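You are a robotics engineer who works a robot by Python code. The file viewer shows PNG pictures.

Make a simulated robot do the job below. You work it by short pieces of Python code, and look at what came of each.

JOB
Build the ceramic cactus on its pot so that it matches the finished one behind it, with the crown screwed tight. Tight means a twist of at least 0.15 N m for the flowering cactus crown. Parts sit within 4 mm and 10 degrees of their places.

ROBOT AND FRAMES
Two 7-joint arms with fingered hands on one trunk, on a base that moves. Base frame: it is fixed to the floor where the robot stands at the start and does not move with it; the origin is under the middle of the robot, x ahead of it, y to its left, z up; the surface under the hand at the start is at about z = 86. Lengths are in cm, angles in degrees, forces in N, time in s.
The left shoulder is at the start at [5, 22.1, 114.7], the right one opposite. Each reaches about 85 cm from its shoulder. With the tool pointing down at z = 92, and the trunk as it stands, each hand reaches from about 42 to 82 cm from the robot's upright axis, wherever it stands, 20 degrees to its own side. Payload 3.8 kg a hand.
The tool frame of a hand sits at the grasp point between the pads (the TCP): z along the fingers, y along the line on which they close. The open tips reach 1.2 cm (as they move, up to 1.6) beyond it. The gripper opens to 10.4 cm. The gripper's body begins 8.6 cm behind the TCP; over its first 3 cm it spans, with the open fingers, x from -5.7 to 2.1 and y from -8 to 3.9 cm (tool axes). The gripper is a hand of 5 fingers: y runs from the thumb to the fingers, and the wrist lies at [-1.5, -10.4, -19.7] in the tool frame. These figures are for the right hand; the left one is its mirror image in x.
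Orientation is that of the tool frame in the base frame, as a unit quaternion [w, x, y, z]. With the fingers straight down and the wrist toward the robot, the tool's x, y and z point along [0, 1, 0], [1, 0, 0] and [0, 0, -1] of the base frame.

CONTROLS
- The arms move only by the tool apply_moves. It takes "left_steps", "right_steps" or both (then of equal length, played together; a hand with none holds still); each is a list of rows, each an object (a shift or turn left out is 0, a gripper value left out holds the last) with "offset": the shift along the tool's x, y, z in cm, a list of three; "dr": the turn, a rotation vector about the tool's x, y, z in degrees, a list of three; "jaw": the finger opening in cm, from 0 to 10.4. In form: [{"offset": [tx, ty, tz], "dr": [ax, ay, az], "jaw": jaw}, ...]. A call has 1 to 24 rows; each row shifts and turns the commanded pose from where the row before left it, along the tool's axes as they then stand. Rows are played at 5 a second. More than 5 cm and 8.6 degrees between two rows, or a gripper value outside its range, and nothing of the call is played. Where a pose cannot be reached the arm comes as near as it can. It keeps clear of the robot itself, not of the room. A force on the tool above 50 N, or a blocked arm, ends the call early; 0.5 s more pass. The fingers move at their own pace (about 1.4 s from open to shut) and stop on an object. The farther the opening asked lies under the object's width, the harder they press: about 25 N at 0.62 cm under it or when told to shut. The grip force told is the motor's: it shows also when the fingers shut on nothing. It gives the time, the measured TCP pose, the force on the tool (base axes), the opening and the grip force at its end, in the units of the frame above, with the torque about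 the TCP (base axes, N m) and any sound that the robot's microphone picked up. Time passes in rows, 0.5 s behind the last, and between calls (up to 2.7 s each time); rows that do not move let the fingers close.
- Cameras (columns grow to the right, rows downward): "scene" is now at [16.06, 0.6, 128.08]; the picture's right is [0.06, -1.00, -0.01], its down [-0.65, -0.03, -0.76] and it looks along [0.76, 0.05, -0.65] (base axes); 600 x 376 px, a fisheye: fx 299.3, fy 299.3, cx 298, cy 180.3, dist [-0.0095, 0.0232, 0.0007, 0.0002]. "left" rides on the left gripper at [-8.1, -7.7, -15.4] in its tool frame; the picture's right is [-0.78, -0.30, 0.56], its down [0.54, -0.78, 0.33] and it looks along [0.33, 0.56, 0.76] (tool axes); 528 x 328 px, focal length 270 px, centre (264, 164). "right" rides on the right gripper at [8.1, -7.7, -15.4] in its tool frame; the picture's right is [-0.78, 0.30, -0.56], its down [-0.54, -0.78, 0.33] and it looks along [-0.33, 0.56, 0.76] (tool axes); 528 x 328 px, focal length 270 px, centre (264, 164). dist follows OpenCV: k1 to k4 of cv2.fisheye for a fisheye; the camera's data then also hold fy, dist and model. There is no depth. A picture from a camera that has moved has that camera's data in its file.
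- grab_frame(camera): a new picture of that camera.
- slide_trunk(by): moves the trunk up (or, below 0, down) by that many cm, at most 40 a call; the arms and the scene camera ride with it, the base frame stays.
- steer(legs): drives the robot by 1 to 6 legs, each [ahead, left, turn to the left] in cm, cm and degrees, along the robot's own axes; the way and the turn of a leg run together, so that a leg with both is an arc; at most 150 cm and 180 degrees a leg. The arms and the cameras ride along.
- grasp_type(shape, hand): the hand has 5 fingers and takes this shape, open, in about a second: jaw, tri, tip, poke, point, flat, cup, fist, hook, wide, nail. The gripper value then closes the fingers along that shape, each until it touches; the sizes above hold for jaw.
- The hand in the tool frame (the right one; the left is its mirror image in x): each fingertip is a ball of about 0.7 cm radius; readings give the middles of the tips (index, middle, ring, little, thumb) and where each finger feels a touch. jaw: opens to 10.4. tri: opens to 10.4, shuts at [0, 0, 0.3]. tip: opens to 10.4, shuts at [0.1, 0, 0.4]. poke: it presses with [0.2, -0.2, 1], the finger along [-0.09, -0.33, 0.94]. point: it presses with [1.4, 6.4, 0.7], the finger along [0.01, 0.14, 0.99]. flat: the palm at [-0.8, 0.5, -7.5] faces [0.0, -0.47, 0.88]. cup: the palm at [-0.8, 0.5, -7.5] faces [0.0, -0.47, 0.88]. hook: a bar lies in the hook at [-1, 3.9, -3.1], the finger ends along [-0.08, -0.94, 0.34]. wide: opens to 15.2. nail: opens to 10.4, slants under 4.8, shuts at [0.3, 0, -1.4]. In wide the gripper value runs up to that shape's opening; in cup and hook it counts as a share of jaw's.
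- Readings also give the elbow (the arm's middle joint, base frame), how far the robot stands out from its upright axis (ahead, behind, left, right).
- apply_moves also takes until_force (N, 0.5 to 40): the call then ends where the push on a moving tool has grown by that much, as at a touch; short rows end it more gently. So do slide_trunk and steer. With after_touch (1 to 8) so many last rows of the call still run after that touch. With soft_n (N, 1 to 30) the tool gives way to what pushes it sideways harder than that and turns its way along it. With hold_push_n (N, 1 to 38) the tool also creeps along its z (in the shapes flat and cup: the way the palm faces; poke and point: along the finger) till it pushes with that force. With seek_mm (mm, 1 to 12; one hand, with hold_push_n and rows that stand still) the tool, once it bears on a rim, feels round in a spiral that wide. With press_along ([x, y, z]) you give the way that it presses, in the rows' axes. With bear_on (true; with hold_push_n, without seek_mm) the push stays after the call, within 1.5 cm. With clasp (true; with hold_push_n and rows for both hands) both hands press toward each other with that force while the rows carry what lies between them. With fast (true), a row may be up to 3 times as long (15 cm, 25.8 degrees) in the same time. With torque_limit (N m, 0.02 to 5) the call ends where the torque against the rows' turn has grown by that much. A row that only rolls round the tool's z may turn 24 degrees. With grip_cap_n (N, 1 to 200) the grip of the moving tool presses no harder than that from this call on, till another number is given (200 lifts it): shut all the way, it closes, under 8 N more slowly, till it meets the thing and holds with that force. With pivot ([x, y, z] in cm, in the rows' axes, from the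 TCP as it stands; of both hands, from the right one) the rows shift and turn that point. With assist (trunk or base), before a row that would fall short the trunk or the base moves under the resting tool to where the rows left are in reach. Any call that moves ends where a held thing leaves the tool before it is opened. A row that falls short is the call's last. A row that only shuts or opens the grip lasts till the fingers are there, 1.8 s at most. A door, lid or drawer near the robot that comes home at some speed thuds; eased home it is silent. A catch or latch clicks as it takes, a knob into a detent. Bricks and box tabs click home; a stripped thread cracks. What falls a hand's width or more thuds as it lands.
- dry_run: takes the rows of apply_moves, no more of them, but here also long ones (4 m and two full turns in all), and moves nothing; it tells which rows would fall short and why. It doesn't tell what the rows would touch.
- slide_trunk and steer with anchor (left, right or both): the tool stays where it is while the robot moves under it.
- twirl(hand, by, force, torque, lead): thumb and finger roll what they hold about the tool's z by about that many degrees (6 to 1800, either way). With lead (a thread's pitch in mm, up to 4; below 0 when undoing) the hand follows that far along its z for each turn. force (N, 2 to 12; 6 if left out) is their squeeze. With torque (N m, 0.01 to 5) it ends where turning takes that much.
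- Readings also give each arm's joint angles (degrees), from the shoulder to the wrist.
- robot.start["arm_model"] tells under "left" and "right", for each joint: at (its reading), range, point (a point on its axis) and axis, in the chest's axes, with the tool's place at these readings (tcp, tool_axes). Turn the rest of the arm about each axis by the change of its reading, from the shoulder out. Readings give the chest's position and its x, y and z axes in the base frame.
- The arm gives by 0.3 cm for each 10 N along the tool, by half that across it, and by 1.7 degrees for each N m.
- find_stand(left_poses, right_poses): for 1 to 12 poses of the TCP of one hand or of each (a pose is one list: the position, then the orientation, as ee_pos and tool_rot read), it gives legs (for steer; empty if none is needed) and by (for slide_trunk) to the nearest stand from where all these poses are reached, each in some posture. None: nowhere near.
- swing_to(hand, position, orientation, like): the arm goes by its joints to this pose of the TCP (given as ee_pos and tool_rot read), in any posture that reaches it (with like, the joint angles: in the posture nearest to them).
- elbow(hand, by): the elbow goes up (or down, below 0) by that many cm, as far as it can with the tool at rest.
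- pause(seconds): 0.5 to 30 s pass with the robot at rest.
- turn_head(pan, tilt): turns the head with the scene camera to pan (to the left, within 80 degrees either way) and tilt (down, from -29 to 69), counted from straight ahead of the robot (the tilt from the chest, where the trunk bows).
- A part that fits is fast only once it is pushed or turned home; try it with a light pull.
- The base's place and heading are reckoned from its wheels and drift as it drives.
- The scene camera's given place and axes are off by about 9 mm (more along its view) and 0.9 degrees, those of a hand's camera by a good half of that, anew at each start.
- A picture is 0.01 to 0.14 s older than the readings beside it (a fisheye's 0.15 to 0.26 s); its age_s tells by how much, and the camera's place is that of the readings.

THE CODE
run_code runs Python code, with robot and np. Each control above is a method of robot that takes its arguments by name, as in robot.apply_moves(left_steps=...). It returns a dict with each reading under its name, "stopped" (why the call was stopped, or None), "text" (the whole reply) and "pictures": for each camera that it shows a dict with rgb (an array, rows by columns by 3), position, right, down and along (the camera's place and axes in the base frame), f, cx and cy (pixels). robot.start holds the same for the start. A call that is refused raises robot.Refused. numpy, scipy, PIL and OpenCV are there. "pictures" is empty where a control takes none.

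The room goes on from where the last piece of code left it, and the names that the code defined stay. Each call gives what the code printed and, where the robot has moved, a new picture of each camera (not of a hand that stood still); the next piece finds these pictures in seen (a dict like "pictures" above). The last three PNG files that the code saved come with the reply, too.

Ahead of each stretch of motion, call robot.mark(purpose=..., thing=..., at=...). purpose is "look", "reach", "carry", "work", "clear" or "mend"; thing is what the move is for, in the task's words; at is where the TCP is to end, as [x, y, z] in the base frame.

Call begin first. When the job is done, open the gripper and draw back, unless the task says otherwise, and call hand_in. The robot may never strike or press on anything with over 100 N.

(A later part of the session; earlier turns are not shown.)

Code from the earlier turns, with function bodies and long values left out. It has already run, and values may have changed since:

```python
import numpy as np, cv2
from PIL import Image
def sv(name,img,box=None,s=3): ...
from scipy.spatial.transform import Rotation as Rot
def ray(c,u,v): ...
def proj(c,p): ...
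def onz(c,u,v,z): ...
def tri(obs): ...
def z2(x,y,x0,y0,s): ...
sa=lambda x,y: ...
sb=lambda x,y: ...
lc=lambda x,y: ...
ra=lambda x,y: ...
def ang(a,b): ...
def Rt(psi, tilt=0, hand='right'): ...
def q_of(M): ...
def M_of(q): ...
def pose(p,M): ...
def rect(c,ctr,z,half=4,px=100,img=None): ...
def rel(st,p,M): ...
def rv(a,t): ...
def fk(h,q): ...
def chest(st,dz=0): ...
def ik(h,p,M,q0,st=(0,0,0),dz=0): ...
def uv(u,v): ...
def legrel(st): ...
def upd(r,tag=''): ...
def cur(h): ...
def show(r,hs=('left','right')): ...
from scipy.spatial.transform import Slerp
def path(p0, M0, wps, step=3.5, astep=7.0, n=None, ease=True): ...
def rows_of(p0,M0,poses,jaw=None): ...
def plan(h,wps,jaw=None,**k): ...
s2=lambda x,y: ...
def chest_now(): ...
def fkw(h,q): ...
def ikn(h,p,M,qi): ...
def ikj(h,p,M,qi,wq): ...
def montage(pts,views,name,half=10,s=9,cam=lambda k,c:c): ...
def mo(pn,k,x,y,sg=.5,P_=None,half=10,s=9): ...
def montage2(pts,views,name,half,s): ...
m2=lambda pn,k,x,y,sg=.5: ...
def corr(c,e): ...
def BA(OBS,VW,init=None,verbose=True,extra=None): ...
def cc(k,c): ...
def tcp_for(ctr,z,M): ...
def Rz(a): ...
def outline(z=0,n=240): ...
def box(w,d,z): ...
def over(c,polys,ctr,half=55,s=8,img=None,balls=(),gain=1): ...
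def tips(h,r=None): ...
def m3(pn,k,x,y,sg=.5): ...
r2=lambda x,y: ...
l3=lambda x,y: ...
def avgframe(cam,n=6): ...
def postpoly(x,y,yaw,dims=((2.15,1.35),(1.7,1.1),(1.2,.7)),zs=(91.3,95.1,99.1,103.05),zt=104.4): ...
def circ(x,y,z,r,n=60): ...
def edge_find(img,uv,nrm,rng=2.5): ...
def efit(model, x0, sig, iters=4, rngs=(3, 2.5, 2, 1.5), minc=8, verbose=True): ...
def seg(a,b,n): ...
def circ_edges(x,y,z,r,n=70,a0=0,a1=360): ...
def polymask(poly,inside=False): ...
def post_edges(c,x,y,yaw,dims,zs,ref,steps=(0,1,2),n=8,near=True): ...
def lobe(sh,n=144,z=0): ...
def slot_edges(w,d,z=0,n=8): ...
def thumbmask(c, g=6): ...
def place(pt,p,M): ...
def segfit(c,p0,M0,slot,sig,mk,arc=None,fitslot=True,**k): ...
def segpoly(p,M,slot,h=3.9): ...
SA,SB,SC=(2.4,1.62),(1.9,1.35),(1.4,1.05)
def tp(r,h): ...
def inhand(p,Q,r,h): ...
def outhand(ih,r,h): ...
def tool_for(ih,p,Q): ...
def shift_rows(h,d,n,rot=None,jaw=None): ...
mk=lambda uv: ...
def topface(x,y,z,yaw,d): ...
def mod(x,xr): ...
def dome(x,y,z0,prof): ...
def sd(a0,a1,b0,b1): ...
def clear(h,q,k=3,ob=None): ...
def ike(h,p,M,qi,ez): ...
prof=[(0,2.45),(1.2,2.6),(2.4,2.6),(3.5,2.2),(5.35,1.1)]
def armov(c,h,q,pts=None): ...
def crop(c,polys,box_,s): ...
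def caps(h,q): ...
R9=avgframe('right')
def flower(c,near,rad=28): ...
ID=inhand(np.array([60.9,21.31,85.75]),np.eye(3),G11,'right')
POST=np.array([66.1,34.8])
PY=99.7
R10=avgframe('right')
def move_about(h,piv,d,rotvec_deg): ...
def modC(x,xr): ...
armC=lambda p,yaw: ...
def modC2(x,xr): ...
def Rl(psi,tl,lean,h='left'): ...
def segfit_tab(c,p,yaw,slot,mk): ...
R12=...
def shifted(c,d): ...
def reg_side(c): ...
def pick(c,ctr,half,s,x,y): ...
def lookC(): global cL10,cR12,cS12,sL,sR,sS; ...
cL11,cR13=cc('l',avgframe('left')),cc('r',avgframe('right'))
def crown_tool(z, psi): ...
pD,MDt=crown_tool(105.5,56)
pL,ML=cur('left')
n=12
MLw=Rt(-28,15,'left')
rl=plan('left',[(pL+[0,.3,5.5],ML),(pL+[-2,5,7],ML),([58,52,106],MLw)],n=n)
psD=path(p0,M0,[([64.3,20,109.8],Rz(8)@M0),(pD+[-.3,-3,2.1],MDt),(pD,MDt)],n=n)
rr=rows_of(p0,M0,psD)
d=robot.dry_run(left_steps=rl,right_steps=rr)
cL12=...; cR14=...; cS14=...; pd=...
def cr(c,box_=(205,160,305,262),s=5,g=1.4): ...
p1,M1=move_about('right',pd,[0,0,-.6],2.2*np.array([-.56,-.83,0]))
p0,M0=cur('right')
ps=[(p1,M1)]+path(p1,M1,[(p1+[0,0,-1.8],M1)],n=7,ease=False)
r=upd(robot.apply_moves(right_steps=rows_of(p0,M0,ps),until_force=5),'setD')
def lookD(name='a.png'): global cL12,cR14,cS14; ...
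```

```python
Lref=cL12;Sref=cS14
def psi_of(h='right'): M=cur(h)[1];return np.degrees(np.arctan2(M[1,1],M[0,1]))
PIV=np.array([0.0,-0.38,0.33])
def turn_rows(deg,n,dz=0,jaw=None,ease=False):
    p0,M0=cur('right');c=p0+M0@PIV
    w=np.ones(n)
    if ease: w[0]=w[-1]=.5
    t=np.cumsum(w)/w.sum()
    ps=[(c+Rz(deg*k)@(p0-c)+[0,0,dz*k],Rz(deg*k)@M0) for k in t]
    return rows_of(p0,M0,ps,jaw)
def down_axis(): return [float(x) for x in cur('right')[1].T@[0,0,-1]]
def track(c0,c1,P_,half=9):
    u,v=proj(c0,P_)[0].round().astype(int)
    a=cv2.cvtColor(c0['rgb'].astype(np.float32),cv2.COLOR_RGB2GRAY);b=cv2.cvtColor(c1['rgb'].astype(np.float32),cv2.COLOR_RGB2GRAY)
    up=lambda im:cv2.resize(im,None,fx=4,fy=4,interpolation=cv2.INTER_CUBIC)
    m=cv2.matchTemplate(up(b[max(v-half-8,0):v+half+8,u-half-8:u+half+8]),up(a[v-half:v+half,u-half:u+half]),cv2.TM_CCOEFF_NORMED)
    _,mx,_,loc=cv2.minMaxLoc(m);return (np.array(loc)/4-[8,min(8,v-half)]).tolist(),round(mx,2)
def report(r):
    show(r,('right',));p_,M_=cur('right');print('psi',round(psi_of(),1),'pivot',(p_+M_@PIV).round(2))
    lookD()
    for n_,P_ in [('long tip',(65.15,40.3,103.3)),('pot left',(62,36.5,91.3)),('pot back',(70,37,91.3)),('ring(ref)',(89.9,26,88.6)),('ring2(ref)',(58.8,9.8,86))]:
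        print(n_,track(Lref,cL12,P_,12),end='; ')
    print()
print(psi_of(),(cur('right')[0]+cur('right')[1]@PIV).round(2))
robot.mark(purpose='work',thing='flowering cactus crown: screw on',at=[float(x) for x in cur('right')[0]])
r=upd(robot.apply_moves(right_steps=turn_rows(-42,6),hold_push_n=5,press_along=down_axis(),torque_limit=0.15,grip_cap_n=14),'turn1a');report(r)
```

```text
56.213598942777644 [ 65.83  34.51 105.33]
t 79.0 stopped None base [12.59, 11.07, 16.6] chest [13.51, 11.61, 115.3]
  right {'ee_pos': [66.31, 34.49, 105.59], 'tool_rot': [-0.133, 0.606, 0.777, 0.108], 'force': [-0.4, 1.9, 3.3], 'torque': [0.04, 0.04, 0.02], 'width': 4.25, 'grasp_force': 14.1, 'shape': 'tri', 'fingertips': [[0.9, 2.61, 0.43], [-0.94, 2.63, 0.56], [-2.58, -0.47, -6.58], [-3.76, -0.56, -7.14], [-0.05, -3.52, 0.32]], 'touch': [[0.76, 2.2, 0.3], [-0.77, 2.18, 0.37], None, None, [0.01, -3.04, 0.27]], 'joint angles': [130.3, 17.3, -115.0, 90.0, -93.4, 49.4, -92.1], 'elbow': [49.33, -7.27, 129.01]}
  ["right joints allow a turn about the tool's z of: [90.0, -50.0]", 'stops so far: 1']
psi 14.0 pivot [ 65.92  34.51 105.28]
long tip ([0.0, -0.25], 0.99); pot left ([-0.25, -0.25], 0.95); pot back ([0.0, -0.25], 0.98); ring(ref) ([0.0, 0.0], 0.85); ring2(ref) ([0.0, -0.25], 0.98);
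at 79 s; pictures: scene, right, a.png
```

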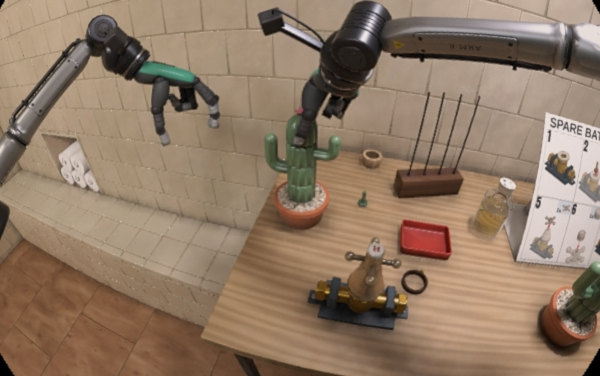

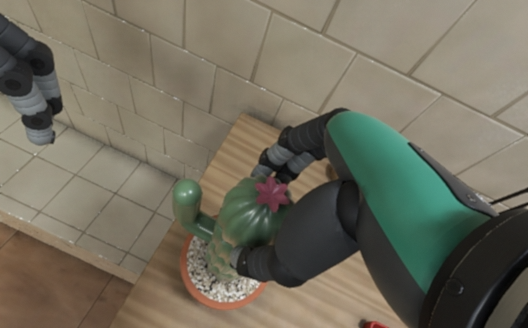

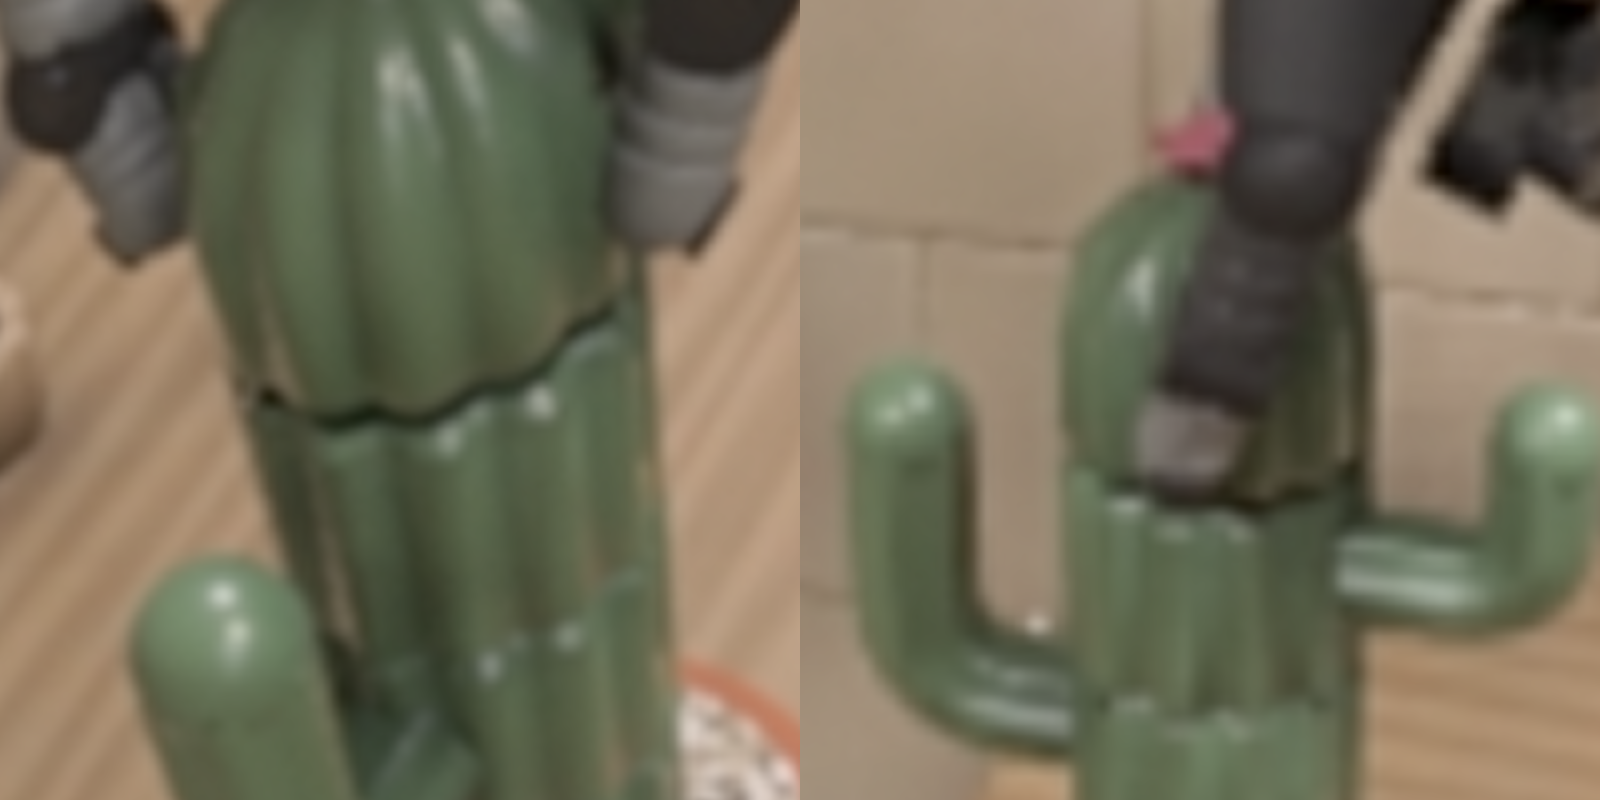

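```python
rows=turn_rows(-58,7)
d=robot.dry_run(right_steps=rows);print(d['text'])
if 'every row is in reach' in d['text']:
    r=upd(robot.apply_moves(right_steps=rows,hold_push_n=5,press_along=down_axis(),torque_limit=0.15),'turn1b');report(r)
```

```text
every row is in reach
right fingertips at the last pose, as now bent (base frame): [[68.6, 33.0, 105.4], [67.5, 31.8, 104.7], [62.5, 31.2, 110.8], [61.6, 30.3, 110.9], [63.6, 36.6, 105.1]]
t 81.0 stopped None base [12.59, 11.07, 16.6] chest [13.54, 11.59, 115.3]
  right {'ee_pos': [66.16, 34.13, 105.62], 'tool_rot': [-0.063, 0.908, 0.383, 0.159], 'force': [0.2, 2.1, 3.7], 'torque': [0.02, 0.04, -0.02], 'width': 4.25, 'grasp_force': 13.6, 'shape': 'tri', 'fingertips': [[0.9, 2.61, 0.43], [-0.94, 2.63, 0.56], [-2.58, -0.47, -6.58], [-3.76, -0.56, -7.14], [-0.05, -3.52, 0.32]], 'touch': [[0.83, 2.21, 0.28], [-0.77, 2.2, 0.38], None, None, [-0.06, -2.95, 0.31]], 'joint angles': [132.4, -6.8, -118.4, 71.8, -86.7, 86.0, -41.8], 'elbow': [45.51, 4.14, 129.82]}
  ["right joints allow a turn about the tool's z of: [50.0, -100.0]", 'stops so far: 1']
psi -44.3 pivot [ 65.97  34.47 105.31]
long tip ([0.0, 0.0], 0.94); pot left ([0.0, -0.25], 0.93); pot back ([0.0, 0.0], 0.96); ring(ref) ([0.25, 0.0], 0.86); ring2(ref) ([0.0, -0.25], 0.97);
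at 81 s; pictures: scene, right, a.png
```

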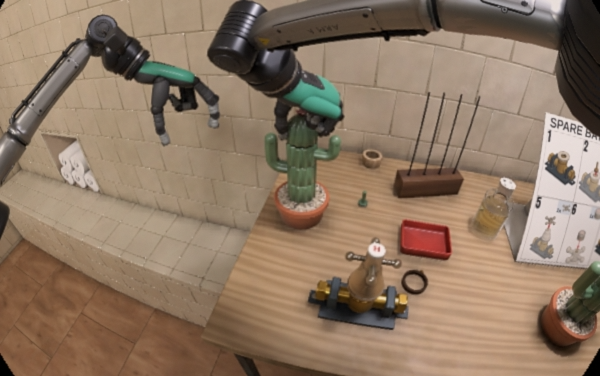

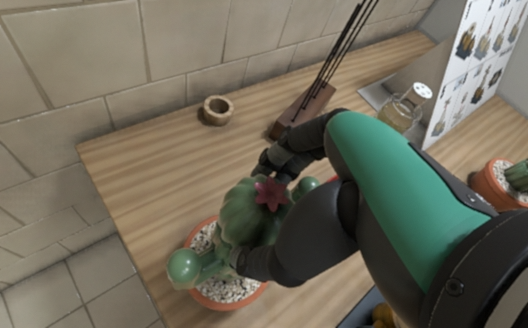

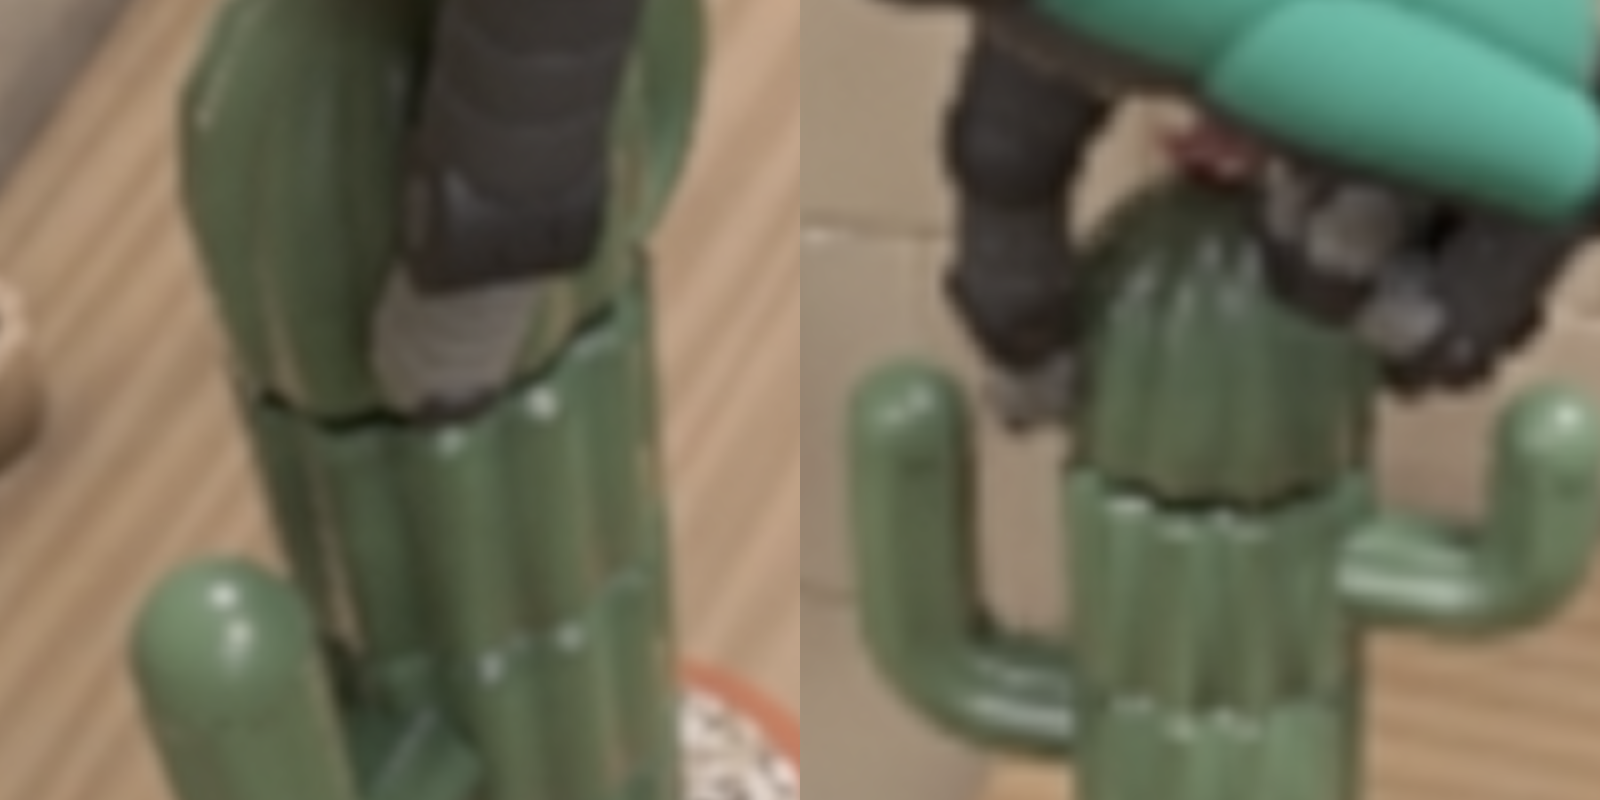

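```python
TOT=[100.5]
def regrip(to=57,dz=.08,cap=14):
    deg=to-psi_of();n=max(2,int(np.ceil(deg/19))+1)
    rows=[{'jaw':6.3}]+turn_rows(deg,n,dz=dz,jaw=6.3,ease=True)+[{'jaw':6.3},{'jaw':0}]
    r=upd(robot.apply_moves(right_steps=rows,fast=True,grip_cap_n=cap),'regrip')
    if r['stopped'] is None and r['right_grasp_force']<cap-3:
        r=upd(robot.apply_moves(right_steps=[{'jaw':0}],grip_cap_n=cap),'regrip2')
    return r
def stroke(to=-45,lim=.11):
    a=psi_of();deg=to-a;n=int(np.ceil(-deg/8.55))
    r=upd(robot.apply_moves(right_steps=turn_rows(deg,n),hold_push_n=4,press_along=down_axis(),torque_limit=lim),'stroke')
    TOT[0]+=a-psi_of();return r
r=regrip();show(r,('right',));print(psi_of(),(cur('right')[0]+cur('right')[1]@PIV).round(2))
if r['stopped'] is None and r['right_grasp_force']>10:
    r=stroke();report(r);print(TOT)
```

```text
t 85.3 stopped None base [12.6, 11.08, 16.6] chest [13.57, 11.58, 115.27]
  right {'ee_pos': [66.26, 34.78, 105.38], 'tool_rot': [-0.165, 0.277, 0.945, 0.051], 'force': [0.0, 0.3, 0.3], 'mean force': [-0.08, 0.13, 0.3], 'torque': [-0.02, -0.04, 0.01], 'width': 4.6, 'grasp_force': 13.6, 'shape': 'tri', 'fingertips': [[0.84, 2.72, 0.41], [-0.86, 2.67, 0.4], [-2.55, -0.64, -5.69], [-3.55, -0.83, -6.39], [-0.05, -3.52, 0.32]], 'touch': [[0.81, 2.24, 0.39], [-0.62, 2.21, 0.39], None, None, [0.11, -3.0, 0.25]], 'joint angles': [109.8, 20.8, -93.2, 72.5, -69.1, 53.9, -165.3], 'elbow': [52.47, -7.83, 120.59]}
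  ["right joints allow a turn about the tool's z of: [100.0, 0.0]", 'stops so far: 1']
57.27593247904804 [ 65.96  34.52 105.07]
t 88.1 stopped None base [12.59, 11.07, 16.6] chest [13.51, 11.61, 115.28]
  right {'ee_pos': [66.08, 34.02, 105.31], 'tool_rot': [-0.064, 0.909, 0.378, 0.164], 'force': [-0.5, 1.3, 4.5], 'torque': [0.05, 0.05, -0.02], 'width': 4.39, 'grasp_force': 14.2, 'shape': 'tri', 'fingertips': [[0.86, 2.6, 0.38], [-0.93, 2.6, 0.34], [-2.58, -0.5, -6.46], [-3.61, -0.71, -7.07], [-0.05, -3.52, 0.32]], 'touch': [[0.83, 2.15, 0.39], [-0.84, 2.1, 0.41], None, None, [0.21, -3.13, 0.29]], 'joint angles': [127.9, -4.7, -112.9, 72.3, -93.5, 90.3, -40.6], 'elbow': [46.58, 3.73, 127.98]}
  ["right joints allow a turn about the tool's z of: [50.0, -110.0]", 'stops so far: 1']
psi -44.9 pivot [ 65.89  34.37 105.  ]
long tip ([-0.25, 0.0], 0.97); pot left ([-0.25, -0.25], 0.92); pot back ([0.0, 0.0], 0.96); ring(ref) ([0.0, 0.0], 0.86); ring2(ref) ([0.0, -0.25], 0.98); 
[np.float64(202.69495485332007)]
at 88 s; pictures: scene, right, a.png
```

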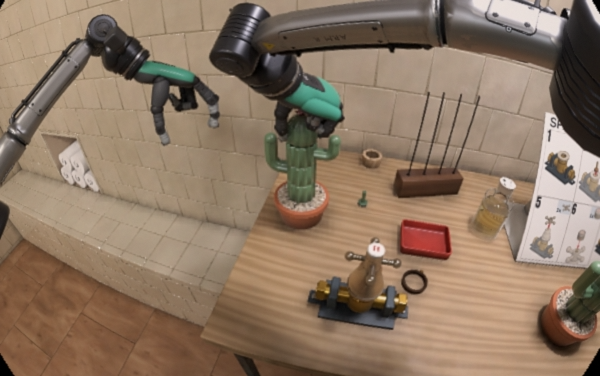

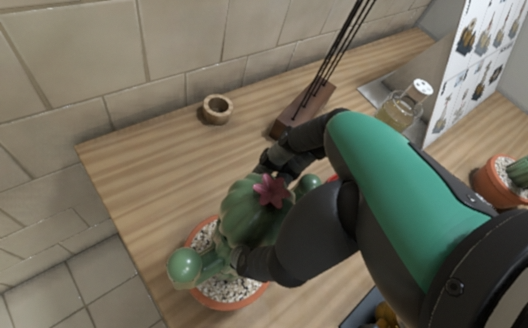

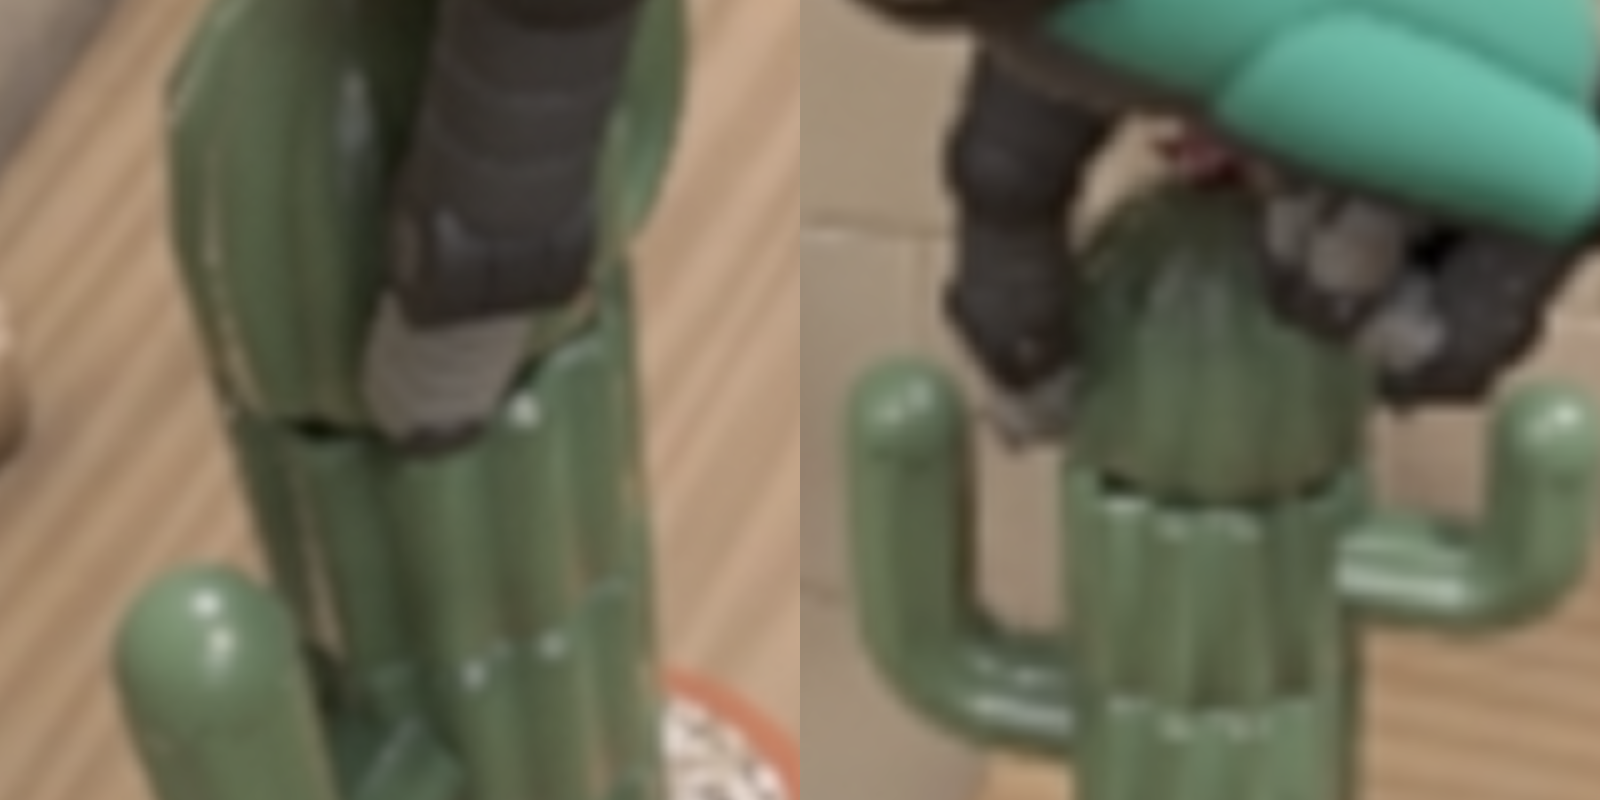

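```python
r=regrip(dz=.38);show(r,('right',));print(psi_of(),(cur('right')[0]+cur('right')[1]@PIV).round(2))
if r['stopped'] is None and r['right_grasp_force']>10:
    r=stroke();report(r);print(TOT)
```

```text
t 92.5 stopped None base [12.59, 11.08, 16.6] chest [13.77, 11.57, 114.91]
  right {'ee_pos': [66.16, 34.78, 105.49], 'tool_rot': [-0.168, 0.277, 0.945, 0.05], 'force': [-1.0, -0.1, -0.5], 'mean force': [-0.08, 0.24, 0.23], 'torque': [0.06, -0.01, 0.01], 'width': 4.7, 'grasp_force': 14.1, 'shape': 'tri', 'fingertips': [[0.85, 2.76, 0.47], [-0.97, 2.81, 0.39], [-2.53, -0.75, -5.62], [-3.75, -0.85, -6.25], [0.01, -3.63, 0.31]], 'touch': [[0.65, 2.3, 0.37], [-0.86, 2.32, 0.44], None, None, [-0.03, -3.01, 0.2]], 'joint angles': [108.8, 20.8, -90.3, 72.3, -71.3, 56.0, -164.5], 'elbow': [52.79, -7.77, 119.54]}
  ["right joints allow a turn about the tool's z of: [100.0, 0.0]", 'stops so far: 1']
57.3114327233703 [ 65.86  34.52 105.18]
t 95.3 stopped None base [12.59, 11.07, 16.6] chest [13.66, 11.66, 114.93]
  right {'ee_pos': [66.2, 34.16, 105.33], 'tool_rot': [-0.064, 0.91, 0.373, 0.168], 'force': [1.0, -0.2, 3.2], 'torque': [-0.07, -0.07, 0.02], 'width': 4.36, 'grasp_force': 13.7, 'shape': 'tri', 'fingertips': [[0.92, 2.5, 0.4], [-0.89, 2.59, 0.38], [-2.49, -0.34, -6.52], [-3.67, -0.54, -7.01], [0.04, -3.47, 0.3]], 'touch': [[0.73, 2.15, 0.37], [-0.93, 2.27, 0.43], None, None, [0.13, -2.98, 0.19]], 'joint angles': [126.0, -3.6, -109.3, 72.5, -97.2, 93.1, -40.2], 'elbow': [47.5, 3.5, 126.9]}
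  ["right joints allow a turn about the tool's z of: [50.0, -110.0]", 'stops so far: 1']
psi -45.5 pivot [ 66.02  34.51 105.02]
long tip ([0.0, -0.25], 0.96); pot left ([0.0, -0.5], 0.92); pot back ([0.25, -0.25], 0.96); ring(ref) ([0.25, -0.25], 0.86); ring2(ref) ([0.0, -0.5], 0.98); 
[np.float64(305.5225963556429)]
at 95 s; pictures: scene, a.png
```

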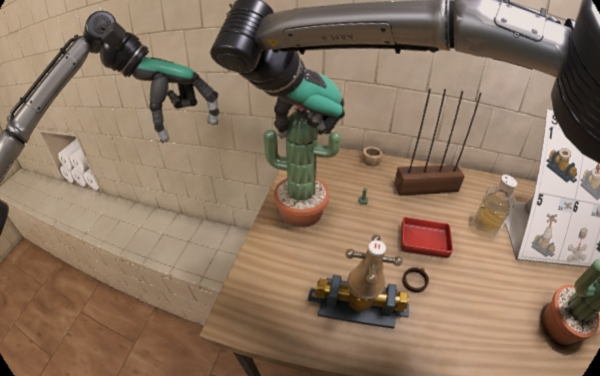

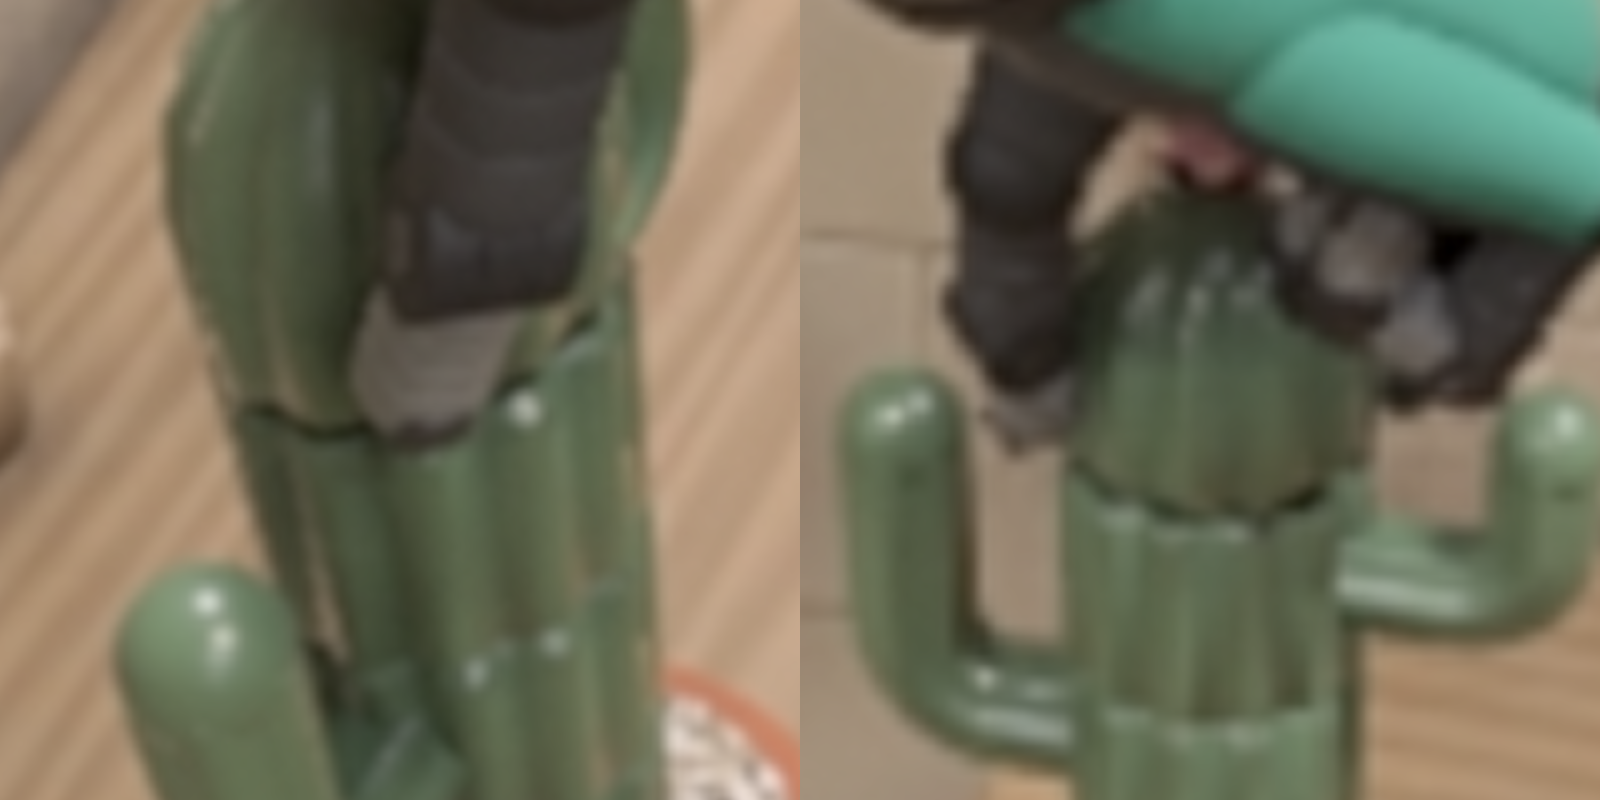

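```python
def gapimg(c): return cv2.resize(np.clip(c['rgb'][0:72,298:372]*1.15,0,255).astype(np.float32),None,fx=7,fy=7,interpolation=cv2.INTER_CUBIC).clip(0,255).astype(np.uint8)
GI=[gapimg(Lref)]
def cycle(k):
    for i in range(k):
        r=regrip(dz=.33);print('regrip',r['stopped'],r['right_grasp_force'],round(psi_of(),1),(cur('right')[0]+cur('right')[1]@PIV).round(2),r['right_mean force'] if 'right_mean force' in r else r['right_force'],r['right_elbow'])
        if r['stopped'] is not None or r['right_grasp_force']<10: break
        GI.append(gapimg(avgframe('left',3)))
        r=stroke();print('stroke',r['stopped'],round(psi_of(),1),r['right_force'],r['right_torque'],(cur('right')[0]+cur('right')[1]@PIV).round(2),TOT)
        if r['stopped'] is not None: break
    report(r)
    Image.fromarray(np.hstack([GI[0]]+GI[1:][-2:])).save('b.png')
    return r
r=cycle(2)
```

```text
regrip None 13.8 57.4 [ 65.96  34.49 105.02] [0.11, 0.1, 0.08] [52.83, -8.04, 119.05]
stroke None -45.4 [0.3, -0.3, 4.3] [0.0, 0.0, 0.03] [ 66.09  34.5  104.87] [np.float64(408.2835032701213)]
regrip None 14.3 57.3 [ 65.94  34.43 104.91] [-0.1, 0.29, 0.38] [52.99, -7.56, 118.85]
stroke None -45.0 [-0.6, -1.3, 3.5] [-0.01, 0.03, 0.07] [ 65.92  34.51 104.83] [np.float64(510.5567177047246)]
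t 109.5 stopped None base [12.59, 11.07, 16.6] chest [13.54, 11.55, 115.73]
  right {'ee_pos': [66.1, 34.15, 105.14], 'tool_rot': [-0.072, 0.906, 0.376, 0.179], 'force': [-0.6, -1.3, 3.5], 'torque': [-0.01, 0.03, 0.07], 'width': 4.34, 'grasp_force': 14.0, 'shape': 'tri', 'fingertips': [[0.91, 2.64, 0.42], [-0.76, 2.67, 0.27], [-2.53, -0.41, -6.55], [-3.67, -0.59, -6.97], [0.01, -3.56, 0.32]], 'touch': [[0.92, 2.15, 0.36], [-0.71, 2.22, 0.34], None, None, [-0.03, -2.98, 0.18]], 'joint angles': [120.2, -1.1, -104.4, 74.9, -104.9, 95.3, -38.5], 'elbow': [48.98, 2.59, 125.77]}
  ["right joints allow a turn about the tool's z of: [60.0, -110.0]", 'stops so far: 1']
psi -45.0 pivot [ 65.92  34.51 104.83]
long tip ([-0.5, 0.0], 0.99); pot left ([-0.25, -0.25], 0.9); pot back ([0.0, 0.0], 0.96); ring(ref) ([0.0, 0.0], 0.85); ring2(ref) ([-0.25, -0.25], 0.98);
at 110 s; pictures: scene, a.png, b.png
```

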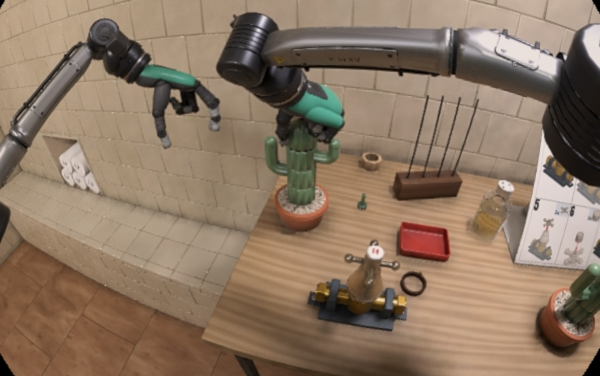

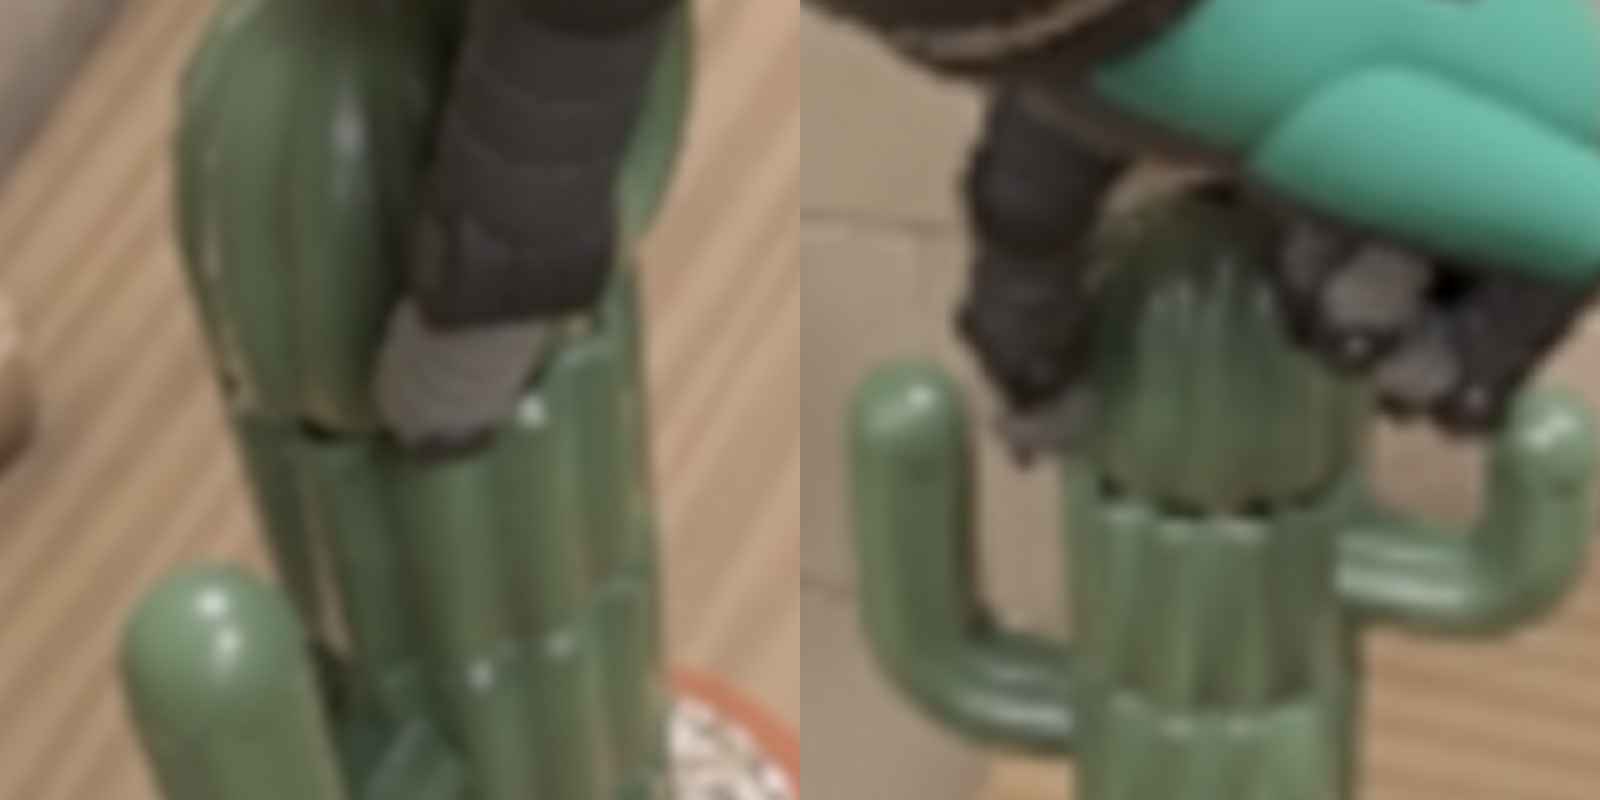

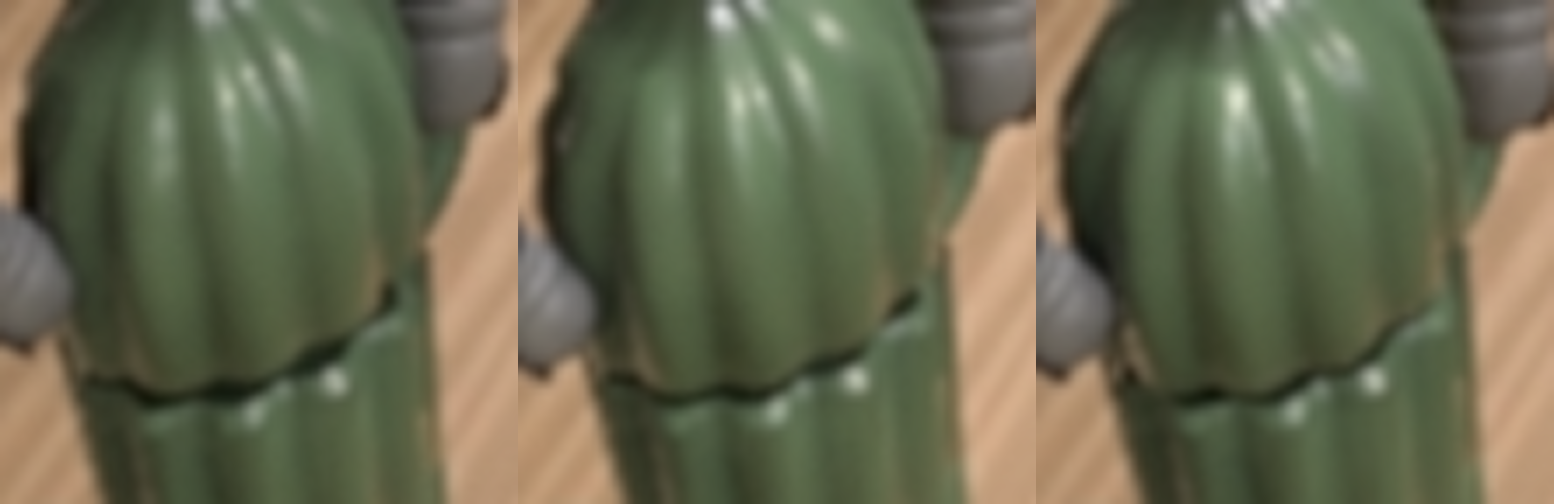

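```python
PV0=np.array([65.92,34.5,105.35])
def regrip(to=57,cap=14,zc=.12):
    p0,M0=cur('right');c0=p0+M0@PIV;M1=Rt(to,20);c1=PV0+[0,0,zc]
    deg=to-psi_of();n=max(2,int(np.ceil(deg/19))+1)
    w=np.ones(n);w[0]=w[-1]=.5;t=np.cumsum(w)/w.sum()
    Ms=Slerp([0,1],Rot.from_matrix([M0,M1]))(np.clip(t,0,1)).as_matrix()
    ps=[(c0+(c1-c0)*k-M@PIV,M) for k,M in zip(t,Ms)]
    rows=[{'jaw':6.3}]+rows_of(p0,M0,ps,6.3)+[{'jaw':6.3},{'jaw':0}]
    r=upd(robot.apply_moves(right_steps=rows,fast=True,grip_cap_n=cap),'regrip')
    if r['stopped'] is None and r['right_grasp_force']<cap-3:
        r=upd(robot.apply_moves(right_steps=[{'jaw':0}],grip_cap_n=cap),'regrip2')
    return r
def flower_h(c):
    u,v=proj(c,(*POST,108.5))[0];im=c['rgb'].astype(float)
    sc=(im[...,0]-im[...,1])/(im[...,0]+im[...,1]+10)+(im[...,2]-im[...,1])/(im[...,2]+im[...,1]+10)
    yy,xx=np.mgrid[:im.shape[0],:im.shape[1]]
    w=np.clip((sc-.08)/.1,0,1)*(np.hypot(xx-u,yy-v)<11)
    f=np.array([(w*xx).sum(),(w*yy).sum()])/w.sum()
    tr=np.array(track(Sref,c,(65.15,40.3,103.3),7)[0]);base=proj(Sref,(65.15,40.3,103.3))[0]+tr
    # height of flower over long tip, by rays
    def hz(uv,xy):
        d=ray(c,*uv);t=((np.array(xy)-c['position'][:2])@d[:2])/(d[:2]@d[:2]);return (c['position']+t*d)[2]
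    return round(hz(f,POST)-hz(base,(65.15,40.3)),3),f.round(2),round(w.sum())
print('start',flower_h(Sref))
r=regrip();show(r,('right',));print(psi_of(),(cur('right')[0]+cur('right')[1]@PIV).round(2))
lookD();GI.append(gapimg(cL12));print('now',flower_h(cS14))
Image.fromarray(np.hstack([GI[0]]+GI[1:][-2:])).save('b.png')
```

```text
start (np.float64(5.587), array([299.8 , 110.84]), 79)
t 113.4 stopped None base [12.6, 11.08, 16.6] chest [13.41, 11.58, 115.85]
  right {'ee_pos': [66.18, 34.7, 105.47], 'tool_rot': [-0.167, 0.282, 0.944, 0.046], 'force': [0.3, 0.3, -0.4], 'mean force': [0.25, 0.11, 0.44], 'torque': [0.01, -0.01, -0.01], 'width': 4.66, 'grasp_force': 14.3, 'shape': 'tri', 'fingertips': [[0.92, 2.71, 0.46], [-0.87, 2.65, 0.41], [-2.46, -0.72, -5.55], [-3.59, -0.78, -6.17], [0.02, -3.76, 0.29]], 'touch': [[0.73, 2.19, 0.48], [-0.83, 2.2, 0.33], None, None, [0.08, -3.0, 0.38]], 'joint angles': [105.0, 20.3, -86.6, 71.6, -75.5, 57.8, -163.8], 'elbow': [52.65, -7.41, 119.24]}
  ["right joints allow a turn about the tool's z of: [100.0, 0.0]", 'stops so far: 1']
56.80907411730453 [ 65.88  34.44 105.16]
now (np.float64(5.461), array([300.1 , 115.18]), 75)
at 113 s; pictures: scene, right, a.png, b.png
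```

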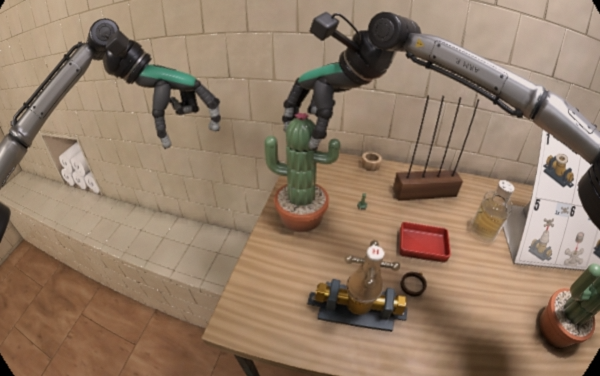

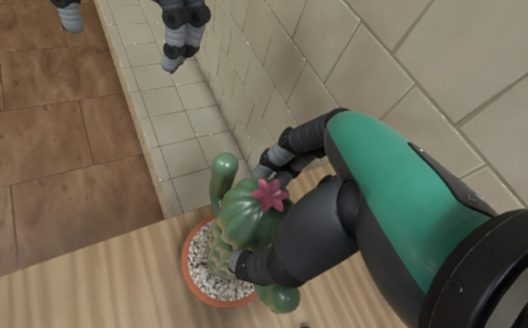

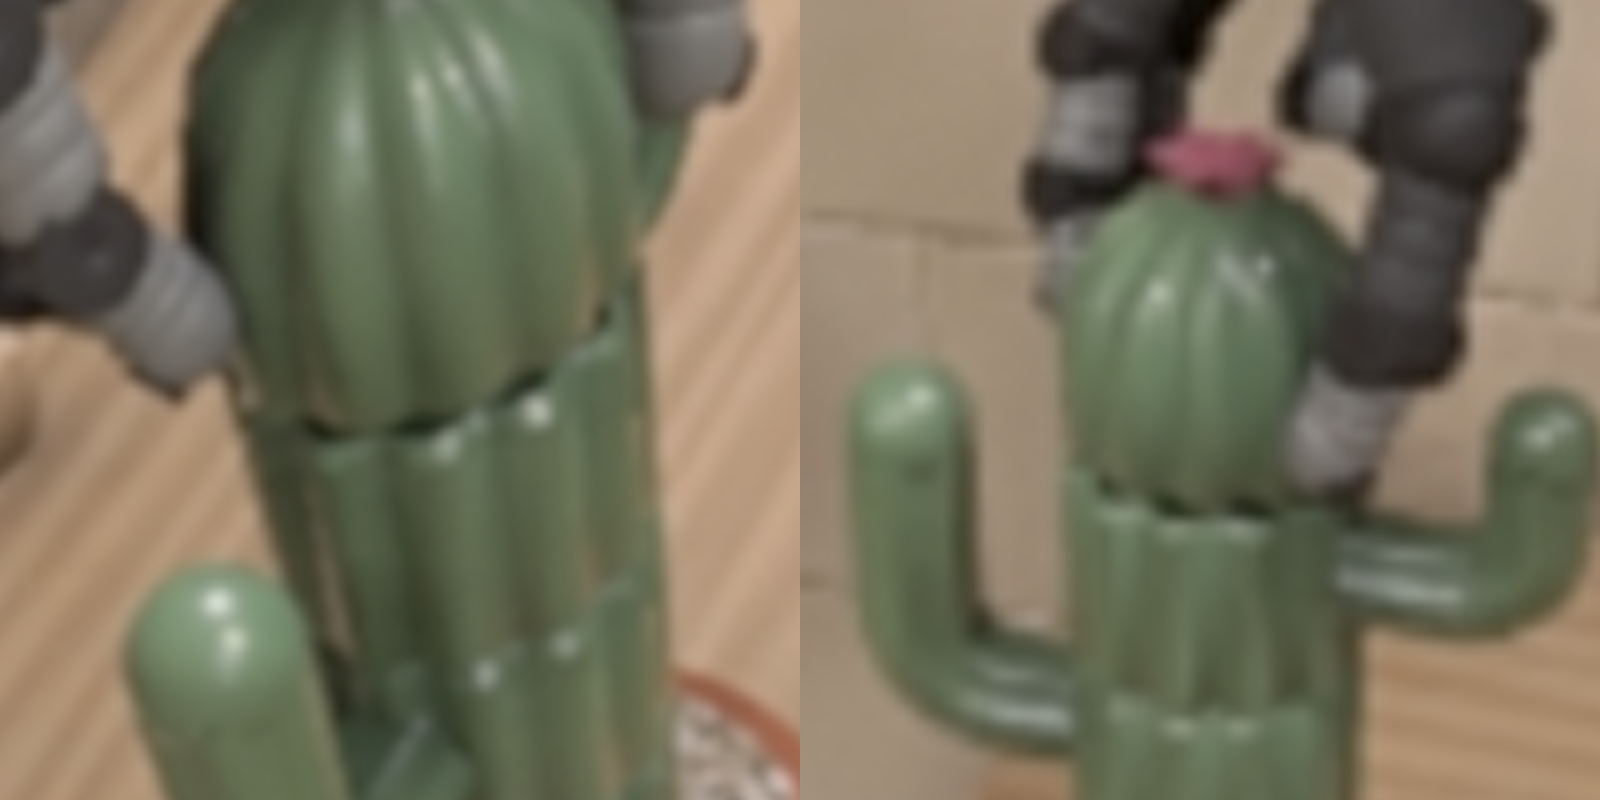

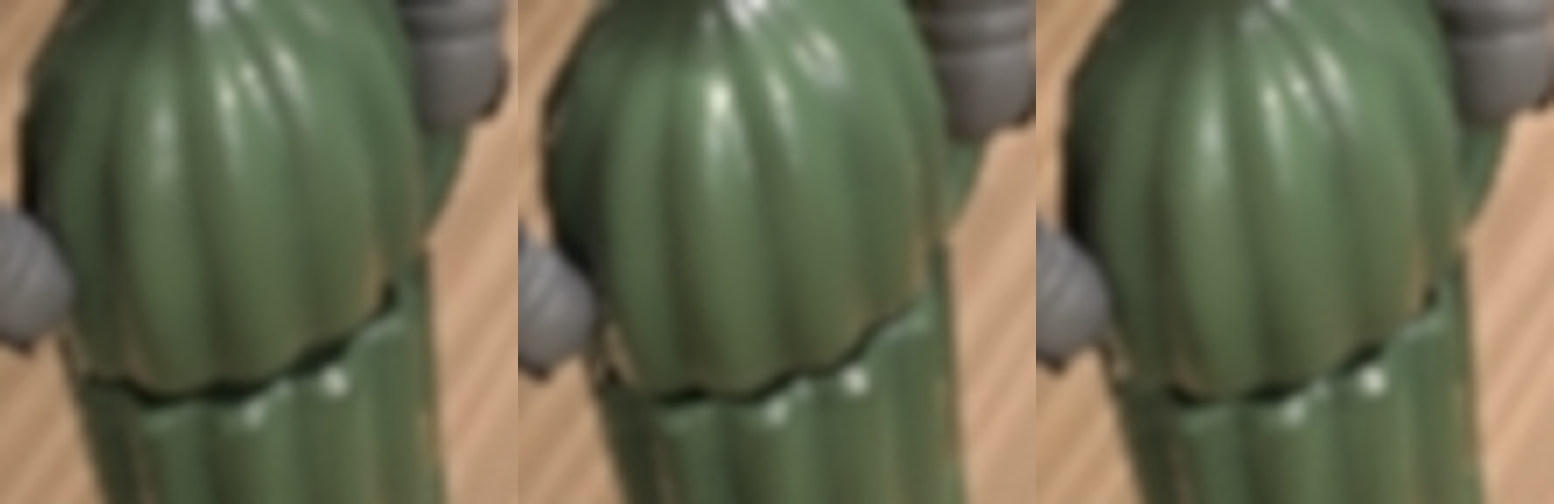

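```python
def cycle2(k):
    for i in range(k):
        r=stroke(to=-43);print('stroke',r['stopped'],round(psi_of(),1),r['right_force'],r['right_torque'],(cur('right')[0]+cur('right')[1]@PIV).round(2),TOT)
        if r['stopped'] is not None: break
        cl=cc('l',avgframe('left',2));tk=track(Lref,cl,(65.15,40.3,103.3),12);print('  long tip',tk)
        if np.abs(tk[0]).max()>1.6: break
        r=regrip(zc=.2);print('regrip',r['stopped'],r['right_grasp_force'],round(psi_of(),1),(cur('right')[0]+cur('right')[1]@PIV).round(2),r.get('right_mean force'),flower_h(cc('s',avgframe('scene',3))))
        if r['stopped'] is not None or r['right_grasp_force']<10: break
        GI.append(gapimg(avgframe('left',3)))
    report(r)
    Image.fromarray(np.hstack([GI[0]]+GI[1:][-2:])).save('b.png')
    return r
r=cycle2(3)
```

```text
stroke None -43.2 [1.9, 1.7, 4.6] [-0.01, 0.0, 0.03] [ 65.95  34.44 105.1 ] [np.float64(610.5198531592237)]
  long tip ([0.0, 0.0], 0.96)
regrip None 13.6 57.3 [ 65.8   34.46 105.38] [0.24, 0.49, 0.02] (np.float64(5.426), array([299.4, 115.4]), 77)
stroke None -43.3 [0.5, 0.4, 3.5] [0.08, 0.06, 0.01] [ 65.92  34.44 105.22] [np.float64(711.1826633768181)]
  long tip ([0.0, 0.0], 0.97)
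regrip None 13.0 57.0 [ 65.89  34.52 105.45] [-0.05, 0.15, 0.17] (np.float64(5.3), array([300.12, 115.8 ]), 69)
stroke None -43.1 [0.9, -1.3, 4.3] [0.0, 0.06, 0.01] [ 66.1   34.43 105.31] [np.float64(811.3106426299533)]
  long tip ([-0.25, 0.25], 0.95)
regrip None 14.0 57.4 [ 65.67  34.74 105.45] [0.16, 0.13, 0.06] (np.float64(5.268), array([300.53, 115.98]), 64)
t 135.6 stopped None base [12.59, 11.07, 16.6] chest [13.4, 11.58, 115.85]
  right {'ee_pos': [65.97, 35.0, 105.76], 'tool_rot': [-0.169, 0.277, 0.945, 0.045], 'force': [-0.2, 0.6, -0.6], 'mean force': [0.16, 0.13, 0.06], 'torque': [0.02, 0.02, 0.03], 'width': 4.25, 'grasp_force': 14.0, 'shape': 'tri', 'fingertips': [[0.96, 2.42, 0.45], [-0.86, 2.57, 0.39], [-2.58, -0.68, -6.21], [-3.64, -0.84, -6.69], [0.01, -3.6, 0.3]], 'touch': [[0.67, 2.05, 0.36], [-0.89, 2.21, 0.35], None, None, [-0.15, -3.06, 0.34]], 'joint angles': [103.8, 19.7, -84.5, 71.0, -76.6, 59.3, -164.1], 'elbow': [52.52, -7.46, 118.71]}
  ["right joints allow a turn about the tool's z of: [100.0, 0.0]", 'stops so far: 1']
psi 57.4 pivot [ 65.67  34.74 105.45]
long tip ([0.25, 0.0], 1.0); pot left ([0.0, 0.0], 1.0); pot back ([0.0, -0.25], 1.0); ring(ref) ([-0.5, 0.5], 0.9); ring2(ref) ([0.0, 0.0], 1.0);
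at 136 s; pictures: scene, right, a.png, b.png
```

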